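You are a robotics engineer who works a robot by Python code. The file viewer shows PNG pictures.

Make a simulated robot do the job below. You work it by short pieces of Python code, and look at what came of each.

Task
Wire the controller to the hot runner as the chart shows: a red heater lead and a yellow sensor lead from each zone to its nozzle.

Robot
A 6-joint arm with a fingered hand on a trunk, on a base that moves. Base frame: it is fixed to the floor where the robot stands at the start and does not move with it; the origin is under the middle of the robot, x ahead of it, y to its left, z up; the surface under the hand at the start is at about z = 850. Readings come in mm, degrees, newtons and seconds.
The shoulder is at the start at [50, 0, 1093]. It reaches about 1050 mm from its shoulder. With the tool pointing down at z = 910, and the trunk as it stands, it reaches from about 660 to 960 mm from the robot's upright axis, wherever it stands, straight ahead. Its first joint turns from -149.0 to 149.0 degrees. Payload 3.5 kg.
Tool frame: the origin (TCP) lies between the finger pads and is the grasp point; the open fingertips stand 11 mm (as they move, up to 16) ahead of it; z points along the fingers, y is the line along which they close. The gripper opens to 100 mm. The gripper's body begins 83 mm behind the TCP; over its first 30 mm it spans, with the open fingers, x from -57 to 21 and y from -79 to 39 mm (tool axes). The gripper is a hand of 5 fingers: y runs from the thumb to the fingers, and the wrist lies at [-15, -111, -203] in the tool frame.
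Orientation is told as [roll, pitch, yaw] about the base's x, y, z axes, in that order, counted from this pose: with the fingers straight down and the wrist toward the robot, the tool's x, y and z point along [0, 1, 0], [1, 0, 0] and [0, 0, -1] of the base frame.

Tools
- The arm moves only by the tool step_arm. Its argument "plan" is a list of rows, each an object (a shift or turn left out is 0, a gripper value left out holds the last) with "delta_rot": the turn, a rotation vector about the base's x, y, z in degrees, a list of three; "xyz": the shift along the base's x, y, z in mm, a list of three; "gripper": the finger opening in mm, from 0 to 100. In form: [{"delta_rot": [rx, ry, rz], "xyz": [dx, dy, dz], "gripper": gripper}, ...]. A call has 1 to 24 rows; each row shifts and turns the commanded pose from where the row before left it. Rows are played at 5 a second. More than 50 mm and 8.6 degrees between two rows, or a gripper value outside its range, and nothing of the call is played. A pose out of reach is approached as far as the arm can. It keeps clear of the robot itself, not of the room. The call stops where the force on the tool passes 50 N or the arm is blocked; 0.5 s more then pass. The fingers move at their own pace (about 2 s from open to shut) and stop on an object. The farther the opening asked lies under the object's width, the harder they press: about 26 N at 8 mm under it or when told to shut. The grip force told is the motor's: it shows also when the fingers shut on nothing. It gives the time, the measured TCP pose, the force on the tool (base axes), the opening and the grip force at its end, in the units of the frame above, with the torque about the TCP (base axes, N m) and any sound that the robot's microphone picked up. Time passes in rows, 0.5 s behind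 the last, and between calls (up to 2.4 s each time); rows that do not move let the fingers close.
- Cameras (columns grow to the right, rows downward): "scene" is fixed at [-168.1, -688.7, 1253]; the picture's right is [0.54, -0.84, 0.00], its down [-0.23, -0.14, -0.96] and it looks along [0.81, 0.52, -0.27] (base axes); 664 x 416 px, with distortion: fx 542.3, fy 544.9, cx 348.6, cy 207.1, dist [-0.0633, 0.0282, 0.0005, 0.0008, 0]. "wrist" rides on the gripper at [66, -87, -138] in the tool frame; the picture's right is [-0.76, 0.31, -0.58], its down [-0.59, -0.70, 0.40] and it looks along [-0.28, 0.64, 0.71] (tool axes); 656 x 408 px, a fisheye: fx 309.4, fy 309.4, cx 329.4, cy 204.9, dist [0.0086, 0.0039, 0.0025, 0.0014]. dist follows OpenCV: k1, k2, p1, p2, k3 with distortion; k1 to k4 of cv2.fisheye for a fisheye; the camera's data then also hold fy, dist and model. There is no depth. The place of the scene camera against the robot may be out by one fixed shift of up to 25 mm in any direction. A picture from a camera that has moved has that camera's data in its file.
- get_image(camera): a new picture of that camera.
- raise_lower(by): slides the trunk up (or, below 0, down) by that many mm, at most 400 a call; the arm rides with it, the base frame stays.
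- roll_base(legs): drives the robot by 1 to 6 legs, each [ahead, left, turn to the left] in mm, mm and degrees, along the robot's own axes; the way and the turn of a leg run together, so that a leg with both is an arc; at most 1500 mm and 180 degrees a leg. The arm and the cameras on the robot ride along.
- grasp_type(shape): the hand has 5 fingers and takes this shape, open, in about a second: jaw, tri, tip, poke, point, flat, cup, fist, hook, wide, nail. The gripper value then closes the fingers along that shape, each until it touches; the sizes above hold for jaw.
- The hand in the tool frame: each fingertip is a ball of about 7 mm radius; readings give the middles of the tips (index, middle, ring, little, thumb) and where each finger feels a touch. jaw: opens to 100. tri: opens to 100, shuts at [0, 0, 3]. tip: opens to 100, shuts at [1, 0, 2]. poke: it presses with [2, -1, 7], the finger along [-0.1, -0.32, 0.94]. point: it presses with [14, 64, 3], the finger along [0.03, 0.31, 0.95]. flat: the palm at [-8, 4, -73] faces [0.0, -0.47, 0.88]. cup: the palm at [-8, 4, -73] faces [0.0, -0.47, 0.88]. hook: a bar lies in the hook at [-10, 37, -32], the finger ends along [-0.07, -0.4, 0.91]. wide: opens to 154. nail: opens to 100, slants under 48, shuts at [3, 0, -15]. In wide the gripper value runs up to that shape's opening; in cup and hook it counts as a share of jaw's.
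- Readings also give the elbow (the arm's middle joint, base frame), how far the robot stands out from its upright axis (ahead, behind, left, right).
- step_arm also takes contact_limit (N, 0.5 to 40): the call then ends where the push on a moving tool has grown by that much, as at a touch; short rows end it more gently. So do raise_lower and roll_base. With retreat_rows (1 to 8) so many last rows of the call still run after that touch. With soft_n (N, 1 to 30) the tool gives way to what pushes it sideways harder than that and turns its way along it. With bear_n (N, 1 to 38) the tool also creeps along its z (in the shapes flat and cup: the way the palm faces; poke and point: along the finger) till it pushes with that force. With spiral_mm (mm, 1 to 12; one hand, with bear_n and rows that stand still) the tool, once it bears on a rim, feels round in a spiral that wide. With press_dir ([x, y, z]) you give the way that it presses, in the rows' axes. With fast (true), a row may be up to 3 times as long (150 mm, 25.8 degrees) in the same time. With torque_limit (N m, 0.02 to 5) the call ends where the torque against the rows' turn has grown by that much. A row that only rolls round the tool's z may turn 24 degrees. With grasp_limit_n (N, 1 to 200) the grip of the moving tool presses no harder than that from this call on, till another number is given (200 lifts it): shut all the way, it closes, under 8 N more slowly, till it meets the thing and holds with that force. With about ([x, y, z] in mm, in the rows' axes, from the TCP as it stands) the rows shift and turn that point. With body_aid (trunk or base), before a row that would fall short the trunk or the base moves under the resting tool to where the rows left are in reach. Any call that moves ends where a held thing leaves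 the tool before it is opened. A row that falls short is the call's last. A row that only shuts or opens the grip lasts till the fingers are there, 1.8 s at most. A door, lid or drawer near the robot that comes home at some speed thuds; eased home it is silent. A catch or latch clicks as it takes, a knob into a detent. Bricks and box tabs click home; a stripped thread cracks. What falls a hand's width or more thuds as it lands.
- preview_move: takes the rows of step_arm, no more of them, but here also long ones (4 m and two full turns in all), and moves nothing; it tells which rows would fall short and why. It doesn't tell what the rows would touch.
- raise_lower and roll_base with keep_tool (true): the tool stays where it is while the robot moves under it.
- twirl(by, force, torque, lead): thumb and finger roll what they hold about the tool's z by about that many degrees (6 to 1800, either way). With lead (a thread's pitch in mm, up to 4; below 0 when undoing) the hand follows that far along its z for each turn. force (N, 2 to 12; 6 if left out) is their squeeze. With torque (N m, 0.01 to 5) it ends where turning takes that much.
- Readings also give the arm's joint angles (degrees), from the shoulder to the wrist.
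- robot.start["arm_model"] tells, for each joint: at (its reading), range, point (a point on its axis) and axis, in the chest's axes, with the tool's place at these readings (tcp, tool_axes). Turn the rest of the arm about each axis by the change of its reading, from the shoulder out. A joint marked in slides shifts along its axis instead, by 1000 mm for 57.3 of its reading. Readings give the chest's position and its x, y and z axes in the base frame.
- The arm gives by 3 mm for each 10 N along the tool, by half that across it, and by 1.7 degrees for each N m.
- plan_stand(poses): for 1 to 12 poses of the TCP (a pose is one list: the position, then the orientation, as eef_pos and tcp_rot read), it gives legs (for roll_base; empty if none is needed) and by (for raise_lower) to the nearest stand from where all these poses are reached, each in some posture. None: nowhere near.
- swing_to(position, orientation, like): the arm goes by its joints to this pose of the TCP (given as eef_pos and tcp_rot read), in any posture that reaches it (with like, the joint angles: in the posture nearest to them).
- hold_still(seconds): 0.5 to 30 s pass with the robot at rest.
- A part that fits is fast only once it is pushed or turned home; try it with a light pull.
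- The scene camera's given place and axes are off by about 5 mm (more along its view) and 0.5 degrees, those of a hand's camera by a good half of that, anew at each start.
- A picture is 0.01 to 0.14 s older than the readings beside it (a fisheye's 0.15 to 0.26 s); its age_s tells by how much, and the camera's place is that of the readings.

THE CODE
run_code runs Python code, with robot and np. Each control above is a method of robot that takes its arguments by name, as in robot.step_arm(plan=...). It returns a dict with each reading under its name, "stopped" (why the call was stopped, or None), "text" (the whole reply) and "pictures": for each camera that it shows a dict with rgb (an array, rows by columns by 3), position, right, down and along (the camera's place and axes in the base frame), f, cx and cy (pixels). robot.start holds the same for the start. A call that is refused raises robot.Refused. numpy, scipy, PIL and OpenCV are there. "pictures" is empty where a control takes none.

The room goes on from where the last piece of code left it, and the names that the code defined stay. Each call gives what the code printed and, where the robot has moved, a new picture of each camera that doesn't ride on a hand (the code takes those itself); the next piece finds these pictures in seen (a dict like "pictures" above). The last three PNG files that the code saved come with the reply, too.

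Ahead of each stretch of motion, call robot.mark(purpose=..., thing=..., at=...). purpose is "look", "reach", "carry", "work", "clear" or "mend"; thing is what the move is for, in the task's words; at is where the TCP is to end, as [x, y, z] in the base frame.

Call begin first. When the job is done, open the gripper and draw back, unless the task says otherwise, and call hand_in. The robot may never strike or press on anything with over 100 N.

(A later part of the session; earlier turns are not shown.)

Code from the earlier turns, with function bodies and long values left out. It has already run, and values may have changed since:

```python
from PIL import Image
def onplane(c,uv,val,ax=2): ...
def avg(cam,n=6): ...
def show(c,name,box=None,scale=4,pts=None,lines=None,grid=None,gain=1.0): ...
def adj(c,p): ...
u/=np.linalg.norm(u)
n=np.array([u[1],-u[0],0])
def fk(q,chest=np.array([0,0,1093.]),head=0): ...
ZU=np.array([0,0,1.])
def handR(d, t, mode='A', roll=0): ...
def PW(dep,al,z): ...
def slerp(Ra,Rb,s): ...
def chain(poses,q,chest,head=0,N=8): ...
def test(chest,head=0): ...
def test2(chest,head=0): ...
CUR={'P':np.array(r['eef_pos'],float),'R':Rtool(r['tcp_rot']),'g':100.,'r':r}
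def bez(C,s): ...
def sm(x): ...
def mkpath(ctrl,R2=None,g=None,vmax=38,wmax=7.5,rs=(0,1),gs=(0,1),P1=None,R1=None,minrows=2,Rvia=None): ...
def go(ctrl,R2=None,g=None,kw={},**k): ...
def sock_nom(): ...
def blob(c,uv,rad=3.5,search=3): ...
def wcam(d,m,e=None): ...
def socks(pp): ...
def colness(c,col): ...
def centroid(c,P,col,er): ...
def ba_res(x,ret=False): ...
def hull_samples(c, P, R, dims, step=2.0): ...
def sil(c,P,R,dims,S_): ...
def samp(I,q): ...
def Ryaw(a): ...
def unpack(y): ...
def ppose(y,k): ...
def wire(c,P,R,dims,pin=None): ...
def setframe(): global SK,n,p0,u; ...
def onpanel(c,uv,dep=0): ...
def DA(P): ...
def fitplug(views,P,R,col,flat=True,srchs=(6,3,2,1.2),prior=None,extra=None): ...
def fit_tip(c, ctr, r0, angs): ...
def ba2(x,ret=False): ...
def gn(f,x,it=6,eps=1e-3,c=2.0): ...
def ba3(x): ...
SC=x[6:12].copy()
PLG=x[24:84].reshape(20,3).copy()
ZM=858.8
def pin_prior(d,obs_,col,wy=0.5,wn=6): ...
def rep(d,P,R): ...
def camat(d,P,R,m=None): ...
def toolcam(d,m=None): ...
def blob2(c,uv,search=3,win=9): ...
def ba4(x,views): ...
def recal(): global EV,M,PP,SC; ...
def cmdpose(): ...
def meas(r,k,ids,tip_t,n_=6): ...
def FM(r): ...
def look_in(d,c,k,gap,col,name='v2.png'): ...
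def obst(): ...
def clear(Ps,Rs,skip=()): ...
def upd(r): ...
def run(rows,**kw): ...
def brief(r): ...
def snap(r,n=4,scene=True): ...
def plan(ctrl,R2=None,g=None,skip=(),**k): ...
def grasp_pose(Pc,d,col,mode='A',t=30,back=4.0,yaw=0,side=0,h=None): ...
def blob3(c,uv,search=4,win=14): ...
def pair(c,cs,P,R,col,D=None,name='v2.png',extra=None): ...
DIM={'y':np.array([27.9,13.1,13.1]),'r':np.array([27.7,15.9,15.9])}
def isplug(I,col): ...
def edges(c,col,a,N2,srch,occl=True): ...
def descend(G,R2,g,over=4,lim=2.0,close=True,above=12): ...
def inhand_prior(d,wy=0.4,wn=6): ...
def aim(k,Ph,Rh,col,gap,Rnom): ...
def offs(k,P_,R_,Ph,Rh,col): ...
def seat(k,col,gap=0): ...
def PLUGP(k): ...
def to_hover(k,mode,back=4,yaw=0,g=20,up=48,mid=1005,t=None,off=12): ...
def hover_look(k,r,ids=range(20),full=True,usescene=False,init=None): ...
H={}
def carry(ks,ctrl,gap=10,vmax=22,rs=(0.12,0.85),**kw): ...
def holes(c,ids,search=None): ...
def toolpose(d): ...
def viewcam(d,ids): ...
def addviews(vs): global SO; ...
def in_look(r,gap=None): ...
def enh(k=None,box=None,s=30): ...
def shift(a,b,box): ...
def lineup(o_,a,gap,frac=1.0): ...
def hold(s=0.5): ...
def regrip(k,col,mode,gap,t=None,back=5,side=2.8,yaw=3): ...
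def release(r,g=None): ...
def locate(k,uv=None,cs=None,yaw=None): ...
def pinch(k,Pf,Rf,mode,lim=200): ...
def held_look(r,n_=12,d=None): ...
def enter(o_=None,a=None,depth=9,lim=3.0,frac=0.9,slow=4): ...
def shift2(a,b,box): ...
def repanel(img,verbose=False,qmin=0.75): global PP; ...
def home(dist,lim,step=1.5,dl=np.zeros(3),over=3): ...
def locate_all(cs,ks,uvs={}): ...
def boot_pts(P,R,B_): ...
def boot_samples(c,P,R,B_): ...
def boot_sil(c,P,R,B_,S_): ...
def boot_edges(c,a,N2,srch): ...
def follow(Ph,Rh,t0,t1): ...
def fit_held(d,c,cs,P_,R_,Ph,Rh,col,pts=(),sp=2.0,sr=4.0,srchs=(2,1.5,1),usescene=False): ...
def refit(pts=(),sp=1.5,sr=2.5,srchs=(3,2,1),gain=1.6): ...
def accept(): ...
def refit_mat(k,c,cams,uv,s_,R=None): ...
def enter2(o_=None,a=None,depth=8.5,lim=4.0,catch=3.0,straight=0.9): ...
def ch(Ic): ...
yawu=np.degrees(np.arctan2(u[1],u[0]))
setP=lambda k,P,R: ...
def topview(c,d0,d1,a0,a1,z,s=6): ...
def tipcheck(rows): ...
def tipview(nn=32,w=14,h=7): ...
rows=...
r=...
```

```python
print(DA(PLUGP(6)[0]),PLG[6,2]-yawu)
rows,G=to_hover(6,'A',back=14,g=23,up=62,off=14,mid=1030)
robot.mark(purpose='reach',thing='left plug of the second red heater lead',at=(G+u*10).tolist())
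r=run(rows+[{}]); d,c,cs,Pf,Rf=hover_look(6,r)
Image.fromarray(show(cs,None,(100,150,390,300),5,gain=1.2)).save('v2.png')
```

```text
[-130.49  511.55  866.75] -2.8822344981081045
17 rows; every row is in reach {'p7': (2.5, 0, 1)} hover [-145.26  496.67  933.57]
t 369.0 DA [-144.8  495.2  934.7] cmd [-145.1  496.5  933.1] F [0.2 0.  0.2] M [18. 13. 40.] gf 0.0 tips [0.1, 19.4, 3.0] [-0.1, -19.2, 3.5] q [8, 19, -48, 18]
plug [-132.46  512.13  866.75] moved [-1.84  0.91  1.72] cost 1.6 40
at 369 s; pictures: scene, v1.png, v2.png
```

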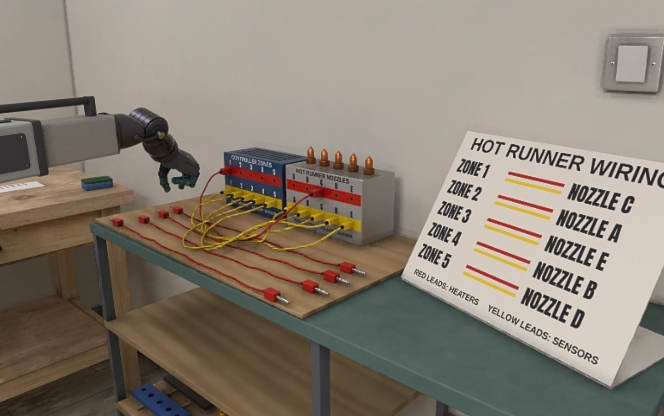

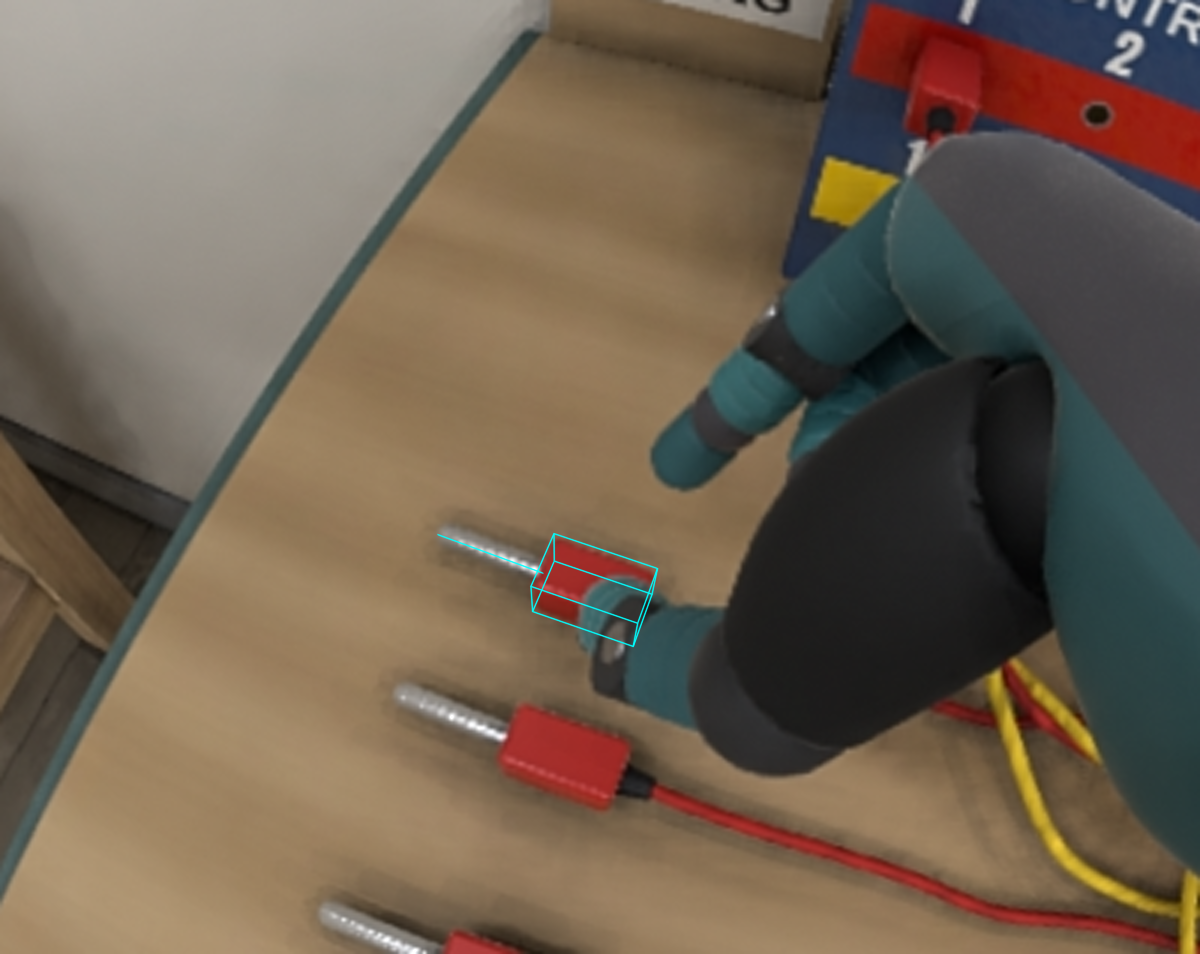

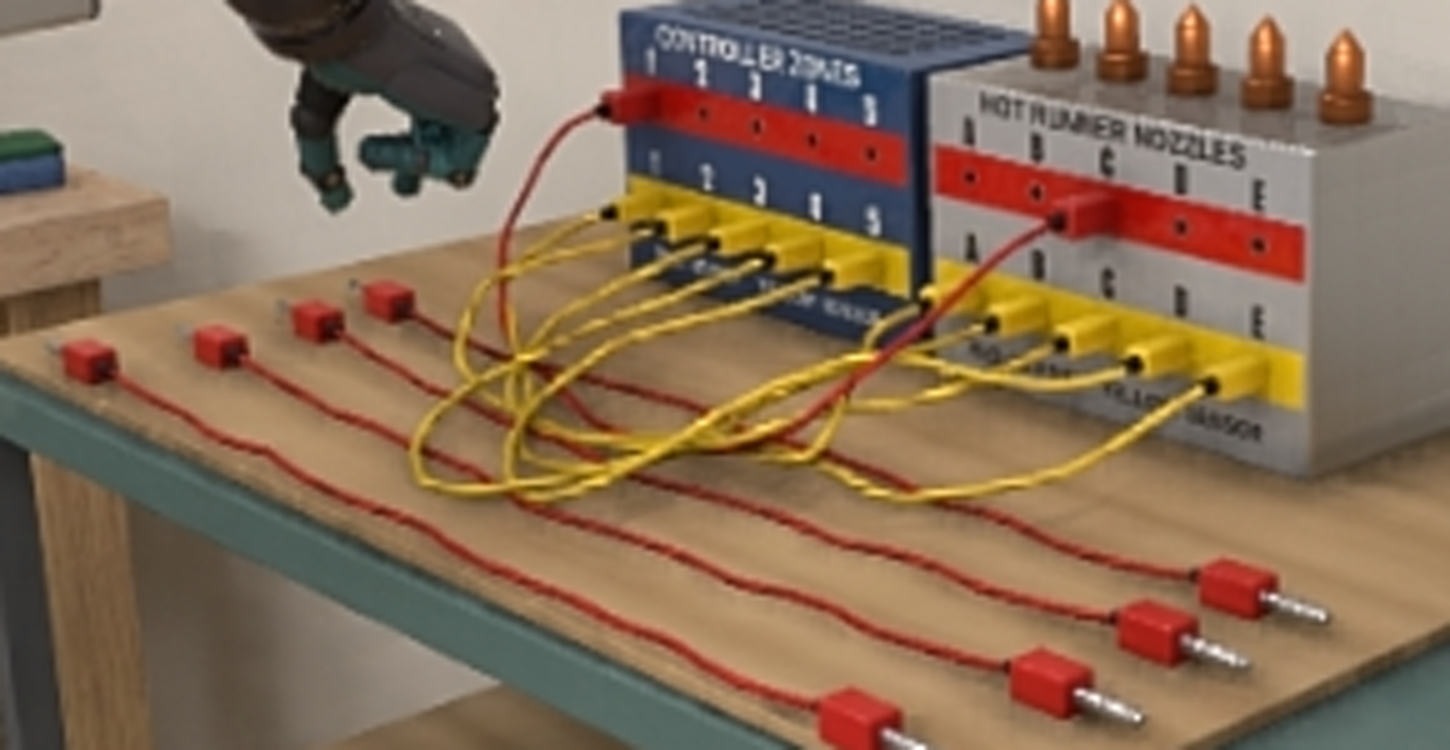

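```python
setP(4,*refit_mat(4,c,[c],(100+395/3,90+691/3),43.85)); T2=onplane(c,(100+322/3,90+909/3),ZM+7.95)[0]; print(DA(T2)); PLG[2,:2]=(T2-u*43.85)[:2]
G,R_g=grasp_pose(Pf,Rf[:,0],'r','A',30,back=3.5,side=0.8,h=9.8,yaw=-2)
r=descend(G,R_g,None,over=0.5,lim=3.0,close=False)
r=hold(); d=snap(r,n=6); P_,R_=toolpose(d); c=camat(d,(P_+CUR['P'])/2,R_); cs=adj(d['s'],SC)
a=show(c,None,(220,180,400,340),4,lines=wire(c,Pf,Rf,DIM['r'],30),gain=1.3); b=show(cs,None,(150,160,230,240),8,gain=1.3)
Image.fromarray(np.hstack([a,b])).save('v1.png')
```

```text
plug [-176.78  505.07  866.75] moved [-1.03  0.77 -1.83] cost 3.5 60
[-231.45  543.85  866.75]
{'mat': (14.6, 9, 10)}
t 372.5 DA [-134.2  507.   872.3] cmd [-133.1  507.   870.8] F [ 0.1  0.  -0.3] M [ 23. -16. -10.] gf 0.0 tips [0.1, 19.4, 3.0] [-0.1, -19.2, 3.5] q [9, 19, -42, 17]
vs G [ 0.37 -0.11 -0.57]
t 373.0 DA [-134.2  507.   872.4] cmd [-133.1  507.   870.8] F [ 0.2 -0.3 -0.3] M [12. -8. 40.] gf 0.1 tips [0.1, 19.4, 3.0] [-0.1, -19.2, 3.5] q [9, 19, -43, 17]
at 373 s; pictures: scene, v1.png
```

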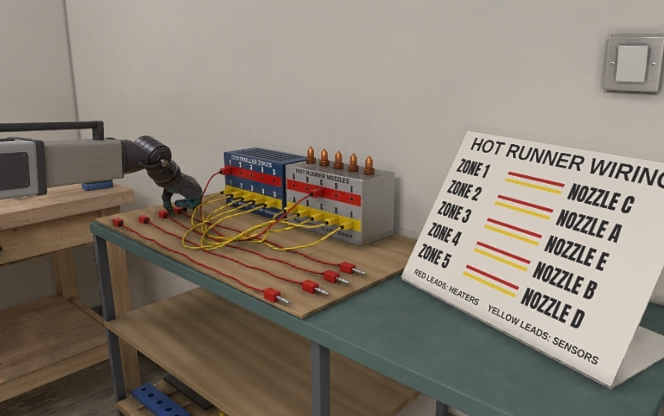

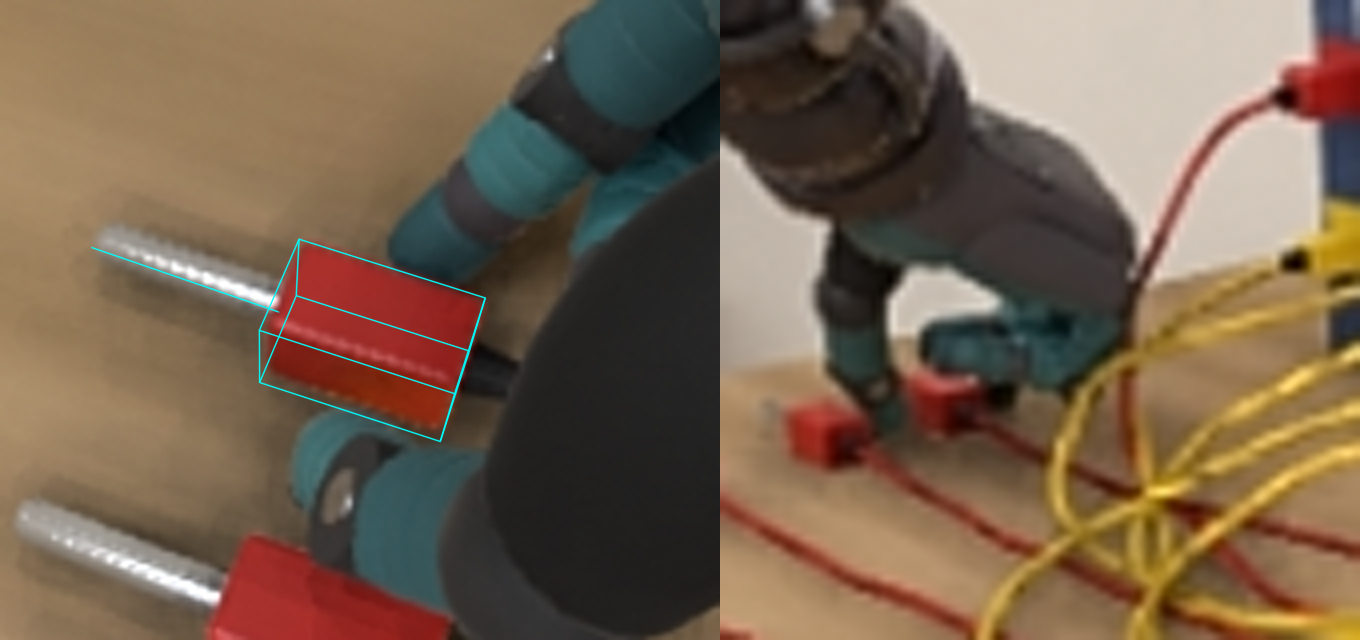

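```python
d=pinch(6,Pf,Rf,'A')
ok=d['tips'][0,1]-d['tips'][4,1]<27
tgt,RI=aim(1,H['Ph'],H['Rh'],'r',7,handR(n,H['t'],'A')); H['k']=1
rows=plan([CUR['P']+ZU*45-n*10,PW(-275,490,915),PW(-230,420,965),tgt-n*45+ZU*6,tgt],RI,None,vmax=22,wmax=7,rs=(0.12,0.8))
tc=tipcheck(rows); print(tc[::2].tolist(),tc[:,0].max())
if ok:
    robot.mark(purpose='carry',thing='red heater plug to zone 2',at=tgt.tolist())
    r=run(rows+[{}]); held_look(r,20); refit()
```

```text
t 374.9 DA [-134.2  507.   872.3] cmd [-133.1  507.3  871.1] F [ 0.1 -0.2  0.2] M [ 6. 21. 10.] gf 25.9 tips [0.1, 13.8, 2.7] [-0.7, -10.1, 1.8] q [9, 19, -43, 17]
  >> touch: [[1.3, 11.2, 3.1], -, -, -, [-0.2, -4.8, 1.7]]
plug in tool [2.83 1.76 5.49] pitch up 31.5 yaw vs n 5.6 roll 2.5
  cost 2.6 edges 36 0 ptres [] step [ 0.8 -0.4 -1.3  2.4 -1.6 -2.7]
19 rows; every row is in reach {'p0': (15.0, 19, 1), 'mat': (14.3, 0, 10)}
[[-135.0, 556.0, 875.0], [-159.0, 549.0, 896.0], [-170.0, 536.0, 909.0], [-176.0, 514.0, 924.0], [-161.0, 485.0, 939.0], [-133.0, 461.0, 949.0], [-103.0, 441.0, 955.0], [-74.0, 424.0, 959.0], [-37.0, 416.0, 960.0], [-7.0, 415.0, 959.0]] -7.0
t 379.2 DA [-56.5 415.8 960.6] cmd [-55.9 416.8 961.6] F [ 0.3 -0.7 -1. ] M [  3. -20.  10.] gf 25.6 tips [0.1, 13.8, 2.7] [-1.4, -10.3, 1.4] q [15, -46, -84, 127]
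  >> touch: [[1.8, 11.0, 3.2], -, -, -, [0.4, -5.6, 1.9]]
holes [(1, [-0.5, 0.1]), (2, [-0.0, -0.1]), (3, [0.4, 0.0])] true-cmd [-1.39 -1.96 -0.61]
plug in tool [2.14 2.15 6.05] pitch up 1.6 yaw vs n 2.7 roll -0.2
  cost 9.8 edges 37 0 ptres [] step [-0.  -0.6 -0.8 -1.2 -1.3  0.6]
tip-hole [-8.61 -0.01 -0.45] axis yaw/pitch [2.71 1.58]
  scene tip [236.9  173.11] wrist tip [242.09 243.48]
at 379 s; pictures: scene, v2.png
```

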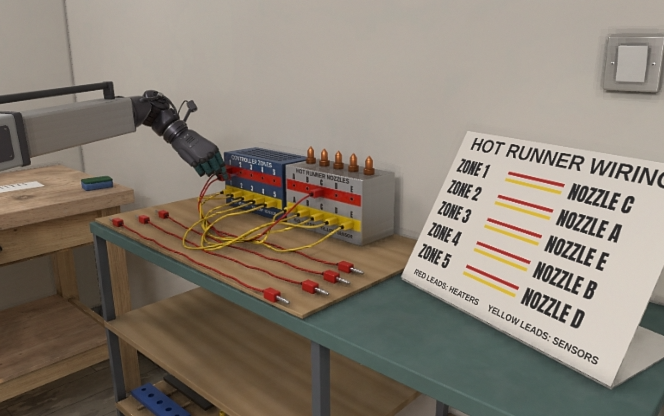

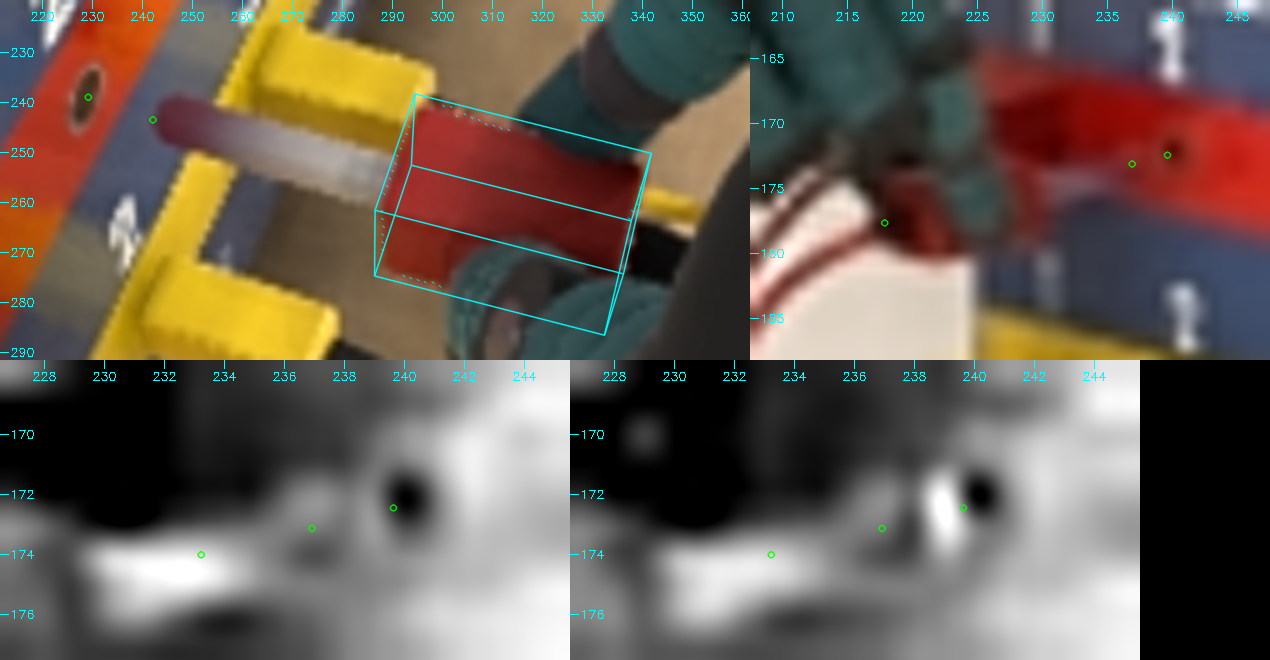

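```python
old=SK.copy(); repanel(H['d']['s']['rgb'],verbose=True); print(DA(SK[0])-DA(old[0]),DA(SK[9])-DA(old[9]))
held_look(r,d=H['d']); refit([('w','tip',(242.0,242.6),.5)]); tipview()
```

```text
(303, 143, 330, 166) [ 0.64 -0.08] 0.92
(346, 150, 375, 175) [ 0.5 -0.1] 0.9
(330, 172, 366, 192) [ 0.5  -0.09] 0.9
(288, 163, 325, 180) [ 0.51 -0.08] 0.83
(250, 146, 285, 165) [ 1.22 -0.07] 0.74
(224, 148, 250, 166) [ 1.  -0.2] 0.83
(290, 306, 314, 322) [ 0.36 -0.37] 0.84
board moved n,u,yaw [ 2.07 -0.08 -0.13] 6 patches, cost 9.7
[ 1.05 -0.08  0.  ] [ 0.93 -0.08  0.  ]
holes [(1, [-0.5, 0.1]), (2, [-0.0, -0.1]), (3, [0.4, -0.0])] true-cmd [-0.4  -2.   -0.56]
plug in tool [2.2  2.   5.86] pitch up 1.5 yaw vs n 2.0 roll -0.8
  cost 10.0 edges 38 0 ptres [[0.4, 0.2]] step [-0.  -0.5 -0.6 -0.6 -1.3 -0.2]
tip-hole [-8.68 -0.41 -0.28] axis yaw/pitch [1.97 1.49]
  scene tip [237.32 173.02] wrist tip [242.37 242.8 ]
[[239.9607923417143, 172.37406433594498], [236.79623429438357, 172.96630490345112], [237.60785497797912, 171.81904909166846], [239.7848801425576, 168.54218706302828]]
at 379 s; pictures: v2.png, v1.png
```

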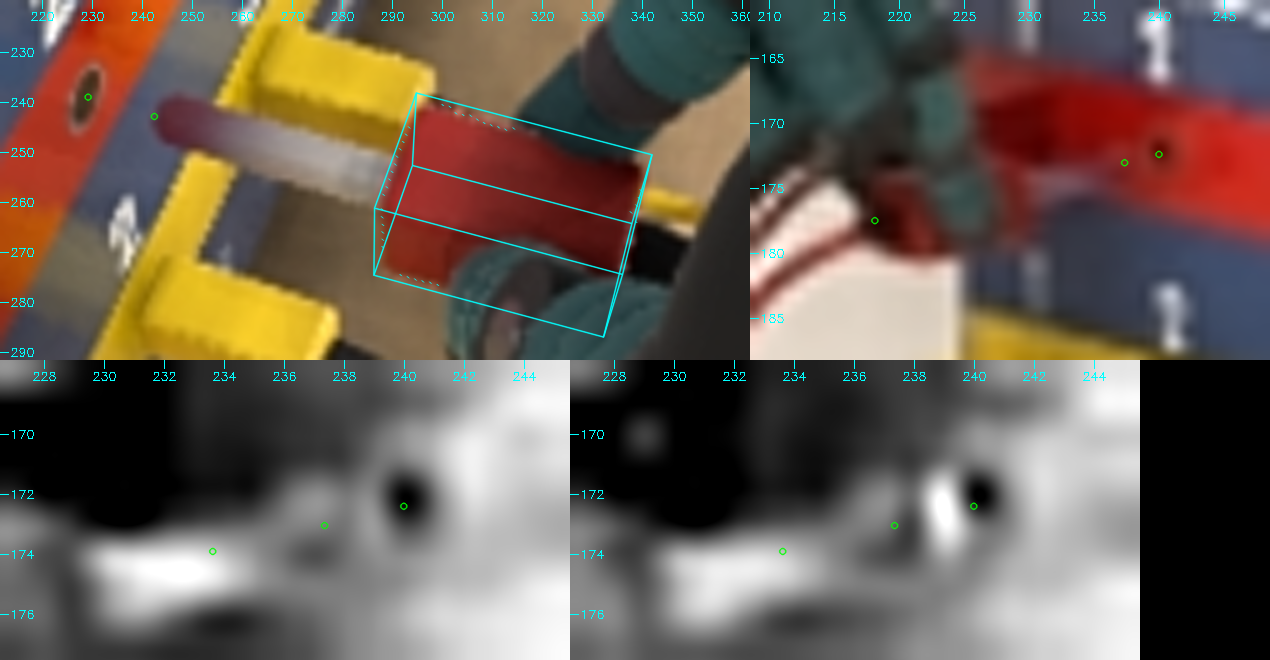

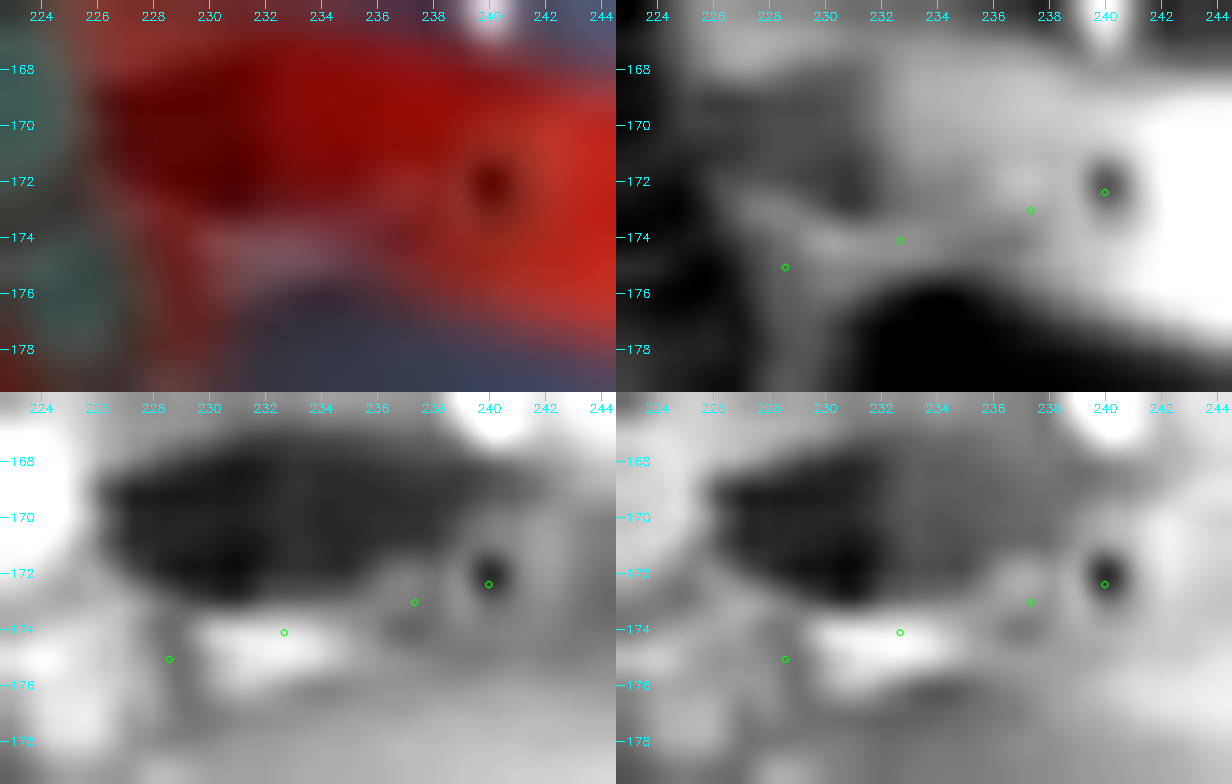

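```python
r=enter2([-8.4,-0.8,-1.0],depth=13,lim=4.5); r=hold(); in_look(r)
```

```text
t 381.8 DA [-36.2 418.6 963.5] cmd [-35.4 418.8 964.1] F [-3.4 -0.3 -0.2] M [ -3.  20. -60.] gf 26.3 tips [0.3, 15.6, 2.7] [-1.1, -9.5, 2.1] q [16, -46, -84, 126]
  >> touch: [[0.3, 11.1, 3.3], -, -, -, [0.0, -5.3, 2.4]]
t 382.4 DA [-36.2 418.5 963.6] cmd [-35.4 418.8 964.1] F [-3.2 -0.8 -0.6] M [  0.   0. -50.] gf 26.4 tips [0.3, 15.6, 2.7] [-1.1, -9.5, 2.1] q [16, -46, -84, 126]
  >> touch: [[0.5, 10.8, 3.0], -, -, -, [0.3, -4.9, 2.1]]
holes 2 gap by hand 17.9 body off axis [0.57 1.39]
at 382 s; pictures: scene, v2.png
```

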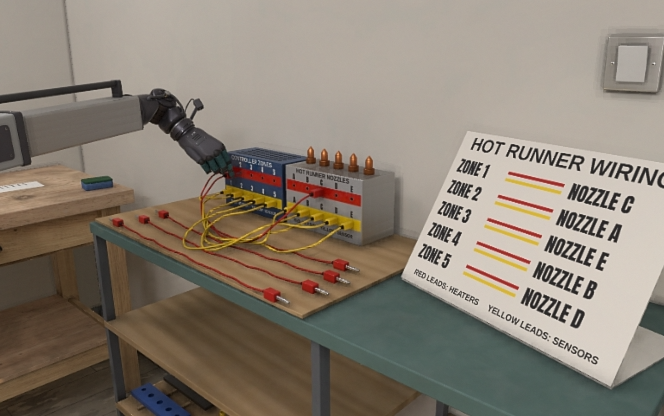

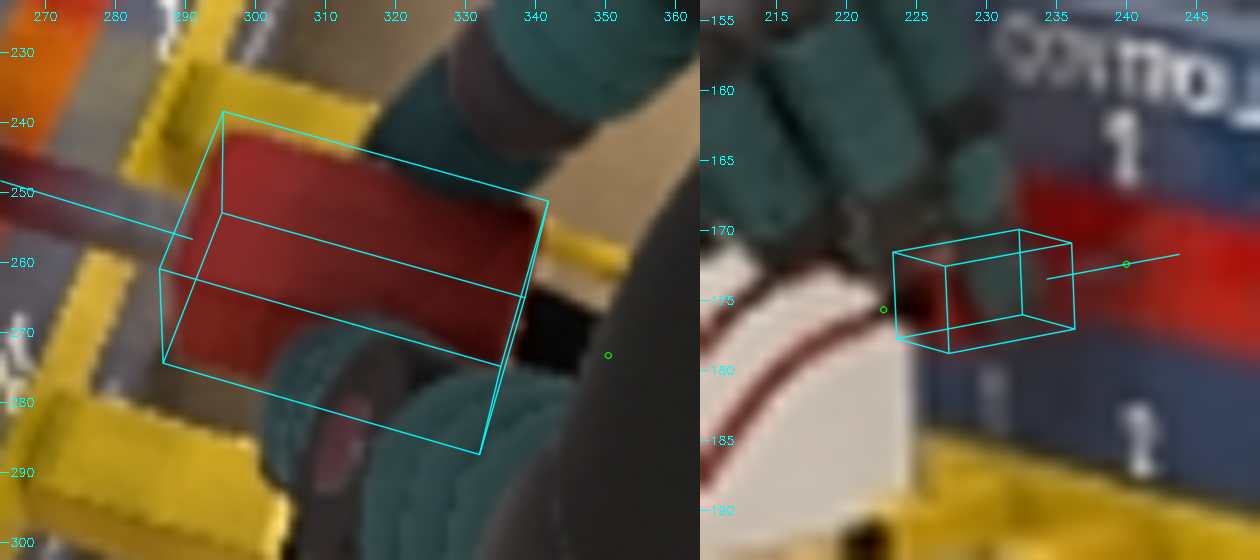

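```python
r=home(23.5,19,step=1.8,dl=u*1.8-ZU*0.6,over=6)
if 'snap' in r['text']:
    r=release(r); in_look(r,0)
    cs=adj(avg('scene',24),SC); uv,dd,ar=centroid(cs,PLUGP(16)[0]+u*20,'r',9); print(uv)
    Image.fromarray(show(cs,None,(170,160,390,300),6,grid=10,gain=1.25)).save('v1.png')
else:
    r=hold(); in_look(r)
```

```text
t 385.3 DA [-16.6 419.6 965.5] cmd [-12.3 420.4 963.1] F [-13.9  -1.7  -2.1] M [  -7.   39. -170.] gf 25.1 tips [0.3, 15.6, 2.7] [-1.1, -9.5, 2.1] q [18, -46, -84, 126]
  >> touch: [[-0.3, 11.5, 3.0], -, -, -, [-1.4, -5.3, 1.6]]
  >> heard: snap
t 387.4 DA [-20.2 415.6 963.4] cmd [-20.4 416.8 963.2] F [0.6 0.8 0.3] M [ 13. -18. -10.] gf 0.1 tips [-0.1, 21.7, 3.7] [-0.4, -22.8, 2.6] q [17, -46, -83, 126]
holes 1 gap by hand 1.8 body off axis [-0.87  0.37]
[333.88 261.9 ]
at 387 s; pictures: scene, v2.png, v1.png
```

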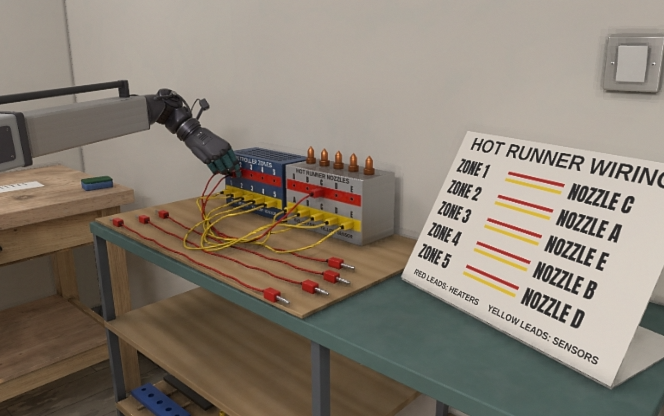

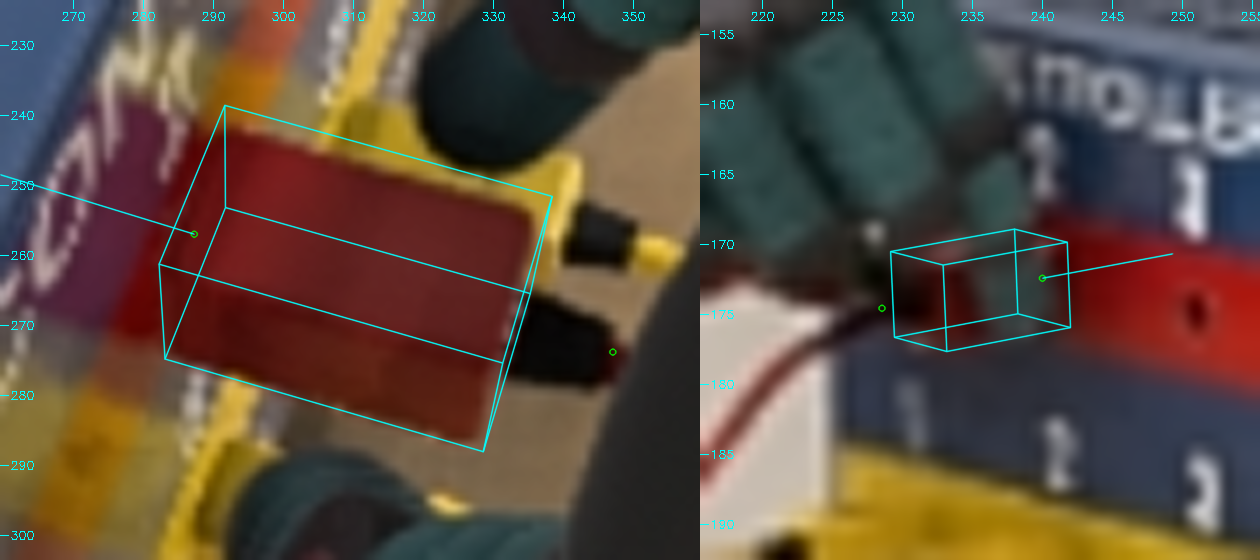

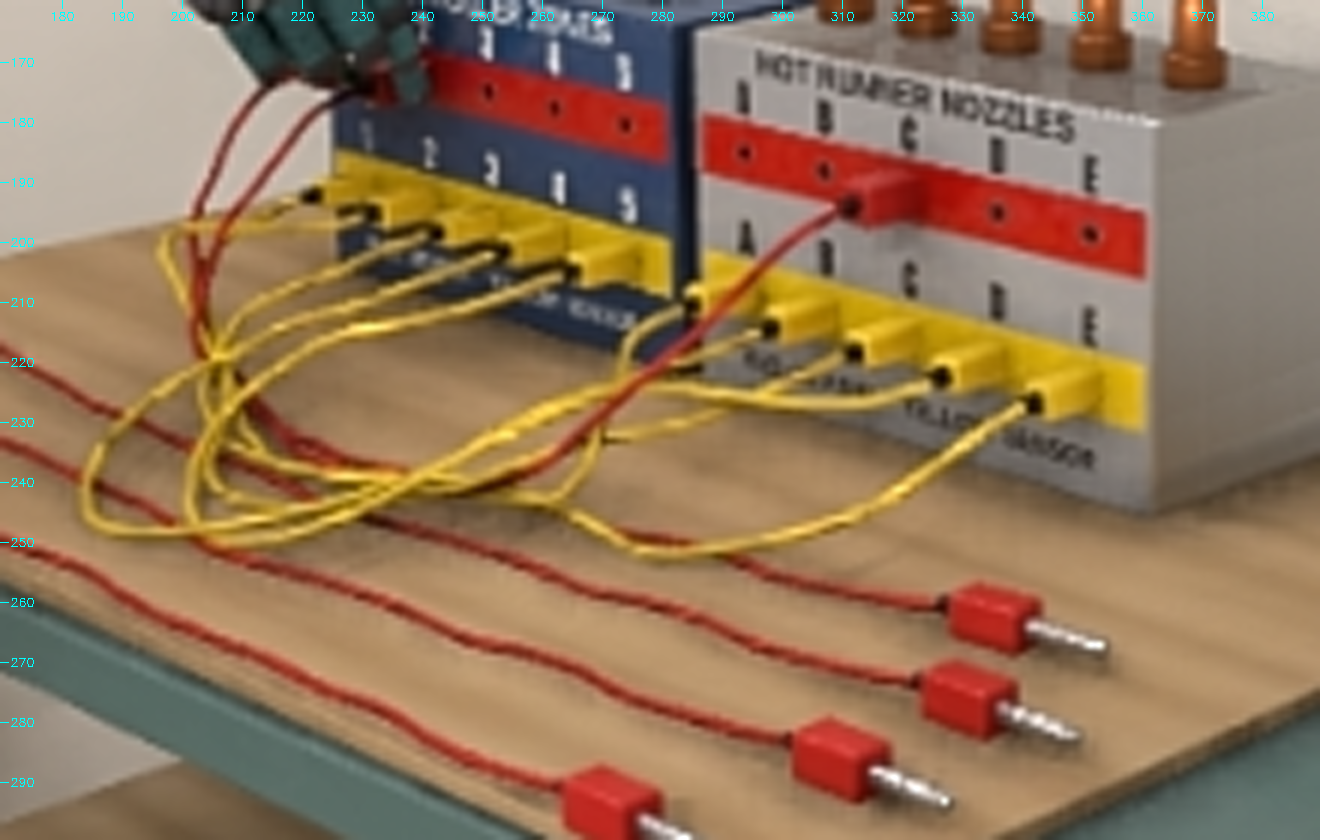

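```python
locate(16,(335.2,262.7),cs)
rows,G=to_hover(16,'B',back=6,g=23,up=42,off=3,t=40,mid=1030)
robot.mark(purpose='reach',thing='right plug of the second red heater lead',at=G.tolist())
r=run(rows+[{}]); d,c,cs,Pf,Rf=hover_look(16,r,usescene=True)
```

```text
16 [-118.7   -36.64  866.75] yaw -95.4 23 4.0
19 rows; every row is in reach {'box': (18.5, 0, 1), 'p0': (12.4, 0, 1), 'p1': (2.8, 0, 1)} hover [-122.31  -28.83  913.25]
t 392.5 DA [-123.2  -28.9  915.2] cmd [-122.8  -28.4  913. ] F [ 0.1 -0.3 -0.4] M [-21.   6. -30.] gf 0.0 tips [-0.2, 18.1, 4.1] [-0.3, -19.3, 3.2] q [10, -24, -42, -23]
plug [-119.3   -34.61  866.75] moved [-0.24  2.1   1.81] cost 13.9 81
at 393 s; pictures: scene, v1.png
```

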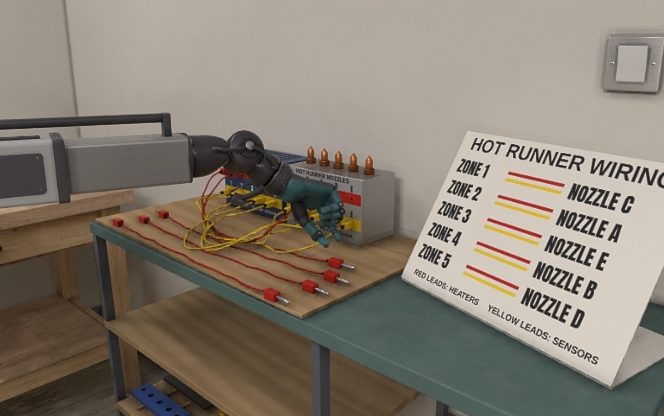

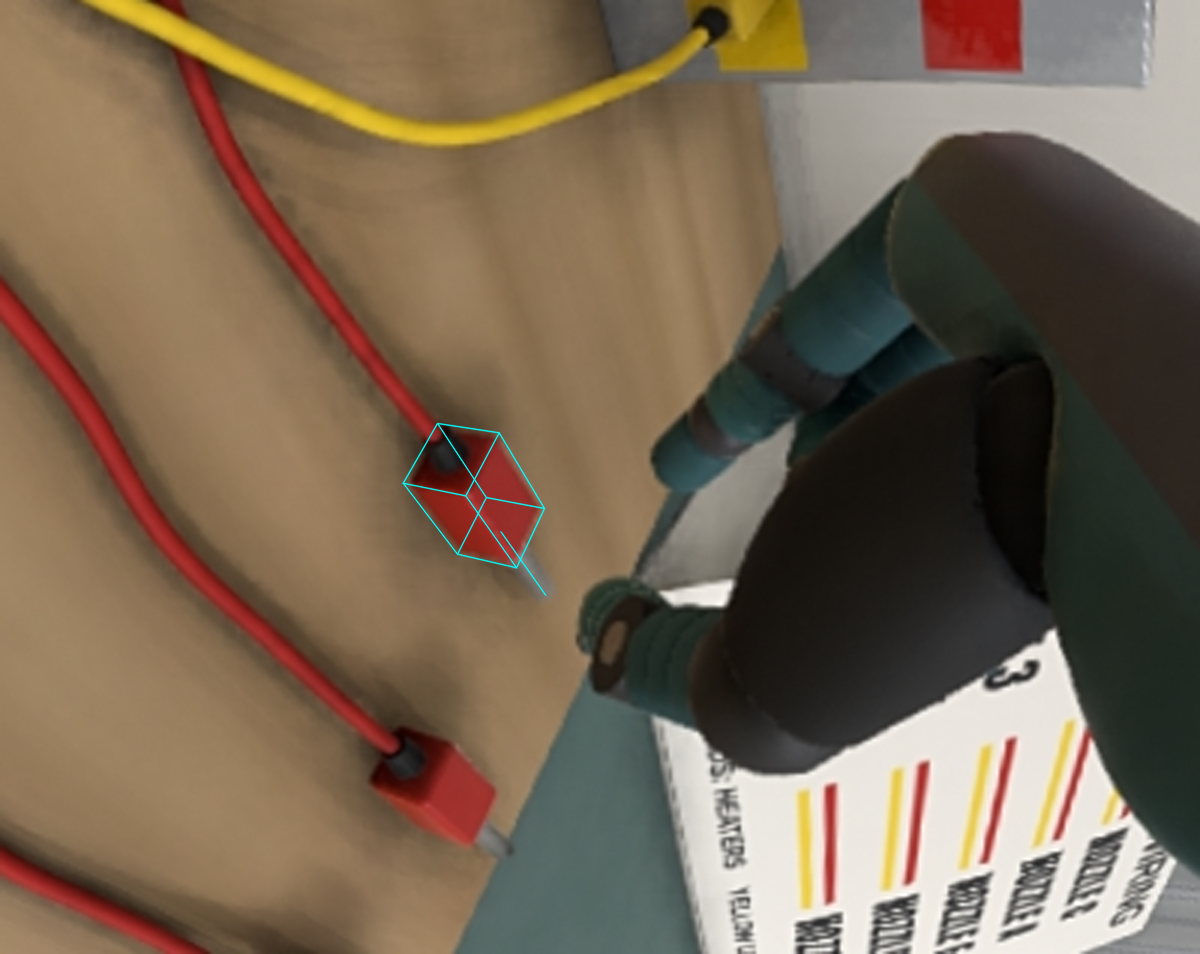

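```python
G,R_g=grasp_pose(Pf,Rf[:,0],'r','B',40,back=3.5,side=1.2,h=9.4,yaw=1)
r=descend(G,R_g,None,over=0.5,lim=2.5,close=False)
d=pinch(16,Pf,Rf,'B'); H['k']=5; print(H['Ph'],H['t'])
tgt,RI=aim(5,H['Ph'],H['Rh'],'r',8,handR(n,H['t'],'B'))
rows=plan([CUR['P']+ZU*40-n*25,PW(-270,-30,900),PW(-345,90,905),PW(-290,205,935),PW(-170,212,962),tgt-n*45,tgt],RI,None,vmax=25,wmax=7,rs=(0.25,0.8))
tc=tipcheck(rows); print(tc[::2].tolist(),tc[:,0].max())
ct=toolcam(d); Image.fromarray(show(ct,None,(250,190,400,330),5,lines=wire(ct,H['Ph'],H['Rh'],DIM['r'],30),gain=1.4)).save('v1.png')
```

```text
{'mat': (12.3, 6, 10)}
t 395.2 DA [-121.2  -28.1  870.3] cmd [-121.3  -29.4  870. ] F [-0.   0.7  1.1] M [12. -8. 30.] gf 0.1 tips [-0.2, 18.1, 4.1] [-0.3, -19.3, 3.2] q [10, -23, -36, -25]
vs G [-0.21 -0.16 -0.7 ]
t 396.7 DA [-121.2  -28.2  870.7] cmd [-121.3  -29.2  870.5] F [-0.1 -0.   0. ] M [ 20. -57.  10.] gf 18.5 tips [2.9, 14.6, 3.2] [-0.5, -11.7, 2.6] q [10, -23, -36, -25]
  >> touch: [[2.2, 9.8, 3.3], -, -, -, [-0.1, -5.3, 2.1]]
[-2.14  1.75  6.48] 39.9999500879642
22 rows; would fall short: row 8, 9, 10 (row 8: joint 3 at its end (1 is at the shoulder); short by 6.0 mm and 2.0 degrees; another posture of the arm reaches the last pose; with body_aid the robot looks for a place from which the rows are in reach) {'mat': (12.2, 0, 10)}
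[[-121.0, -78.0, 875.0], [-166.0, -70.0, 891.0], [-209.0, -47.0, 898.0], [-232.0, -12.0, 904.0], [-237.0, 34.0, 912.0], [-225.0, 85.0, 921.0], [-197.0, 132.0, 932.0], [-158.0, 170.0, 942.0], [-115.0, 198.0, 950.0], [-68.0, 209.0, 956.0], [-19.0, 210.0, 959.0]] -8.0
at 397 s; pictures: scene, v1.png
```

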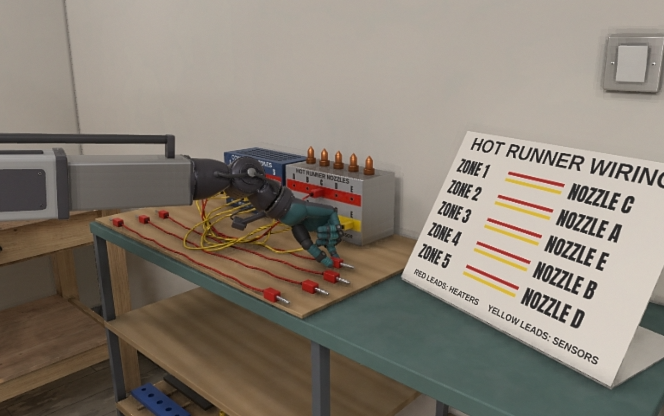

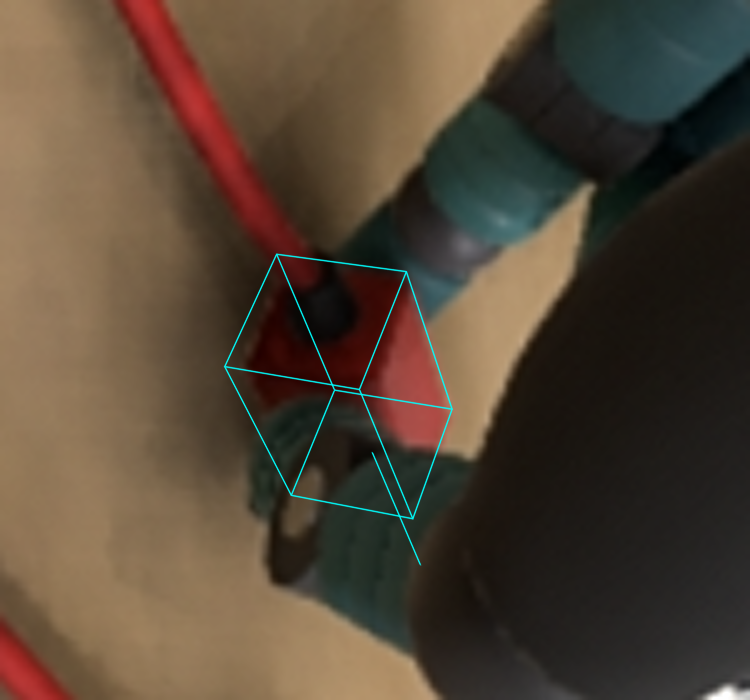

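```python
rows=plan([CUR['P']+ZU*40-n*25,PW(-265,-30,900),PW(-320,85,905),PW(-270,205,935),PW(-170,212,962),tgt-n*45,tgt],RI,None,vmax=25,wmax=7,rs=(0.25,0.8))
if 'every row' in robot.preview_move(plan=rows)['text']:
    robot.mark(purpose='carry',thing='red heater plug to nozzle A',at=tgt.tolist())
    r=run(rows+[{}]); held_look(r,24); refit(sr=4,srchs=(4,3,2,1)); tipview()
```

```text
22 rows; would fall short: row 9, 10 (row 9: joint 3 at its end (1 is at the shoulder); short by 12.0 mm and 3.0 degrees; another posture of the arm reaches the last pose; with body_aid the robot looks for a place from which the rows are in reach) {'mat': (12.2, 0, 10)}
at 397 s; pictures: scene
```

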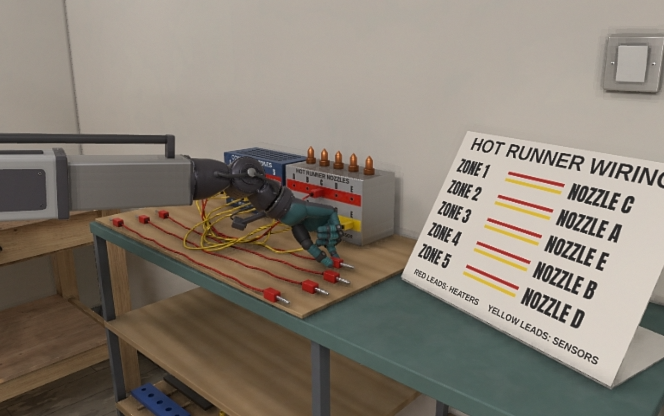

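```python
def arc(fn,RI,opts,**kw):
    for o_ in opts:
        ctrl,rs=fn(*o_); rows,Ps,Rs=mkpath(ctrl,RI,None,rs=rs,**kw)
        if len(rows)<=23 and 'every row' in robot.preview_move(plan=rows)['text']:
            print(o_,len(rows),'rows',clear(Ps,Rs),np.array([DA(p) for p in Ps])[::3].round(0).tolist()); return rows
fn=lambda e,a:([CUR['P']+ZU*40-n*25,PW(-275,-30,900),PW(-320+e,80,905),PW(-270+e,205,935),PW(-165,212,962),tgt-n*45,tgt],(a,0.85))
rows=arc(fn,RI,[(e,a) for e in (0,10,20,30,40,50) for a in (0.3,0.42)],vmax=25,wmax=7.5)
tc=tipcheck(rows); print(tc[:,0].max())
robot.mark(purpose='carry',thing='red heater plug to nozzle A',at=tgt.tolist())
r=run(rows+[{}]); held_look(r,24); refit(sr=4,srchs=(4,3,2,1)); tipview()
```

```text
(20, 0.42) 23 rows {'mat': (12.2, 0, 10)} [[-121.0, -29.0, 871.0], [-174.0, -21.0, 895.0], [-229.0, 23.0, 906.0], [-244.0, 88.0, 918.0], [-230.0, 136.0, 930.0], [-198.0, 175.0, 943.0], [-153.0, 199.0, 954.0], [-93.0, 208.0, 961.0]]
-8.0
t 401.8 DA [-57.8 208.4 962.5] cmd [-58.1 207.8 962. ] F [-0.2 -0.6 -0.3] M [-23.  16.  10.] gf 25.7 tips [0.8, 13.1, 3.4] [-0.5, -11.7, 2.6] q [13, 48, -71, -124]
  >> touch: [[0.8, 9.8, 3.2], -, -, -, [0.0, -6.3, 2.1]]
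holes [(6, [0.1, -0.0])] true-cmd [-0.07 -0.27 -0.76]
plug in tool [-1.95  1.26  5.62] pitch up 0.2 yaw vs n -2.6 roll 2.3
  cost 27.2 edges 11 23 ptres [] step [-1.4  0.9 -0.1  2.3 -1.   1.6]
tip-hole [-9.26 -3.   -0.31] axis yaw/pitch [-2.63  0.24]
  scene tip [291.54 186.05] wrist tip [333.55 305.14]
[[293.64055136861526, 185.04385008026094], [290.42874070330083, 185.7686574272684], [290.7510116998253, 184.3614637441726], [293.5550425032317, 180.82547151175515]]
at 402 s; pictures: scene, v2.png, v1.png
```

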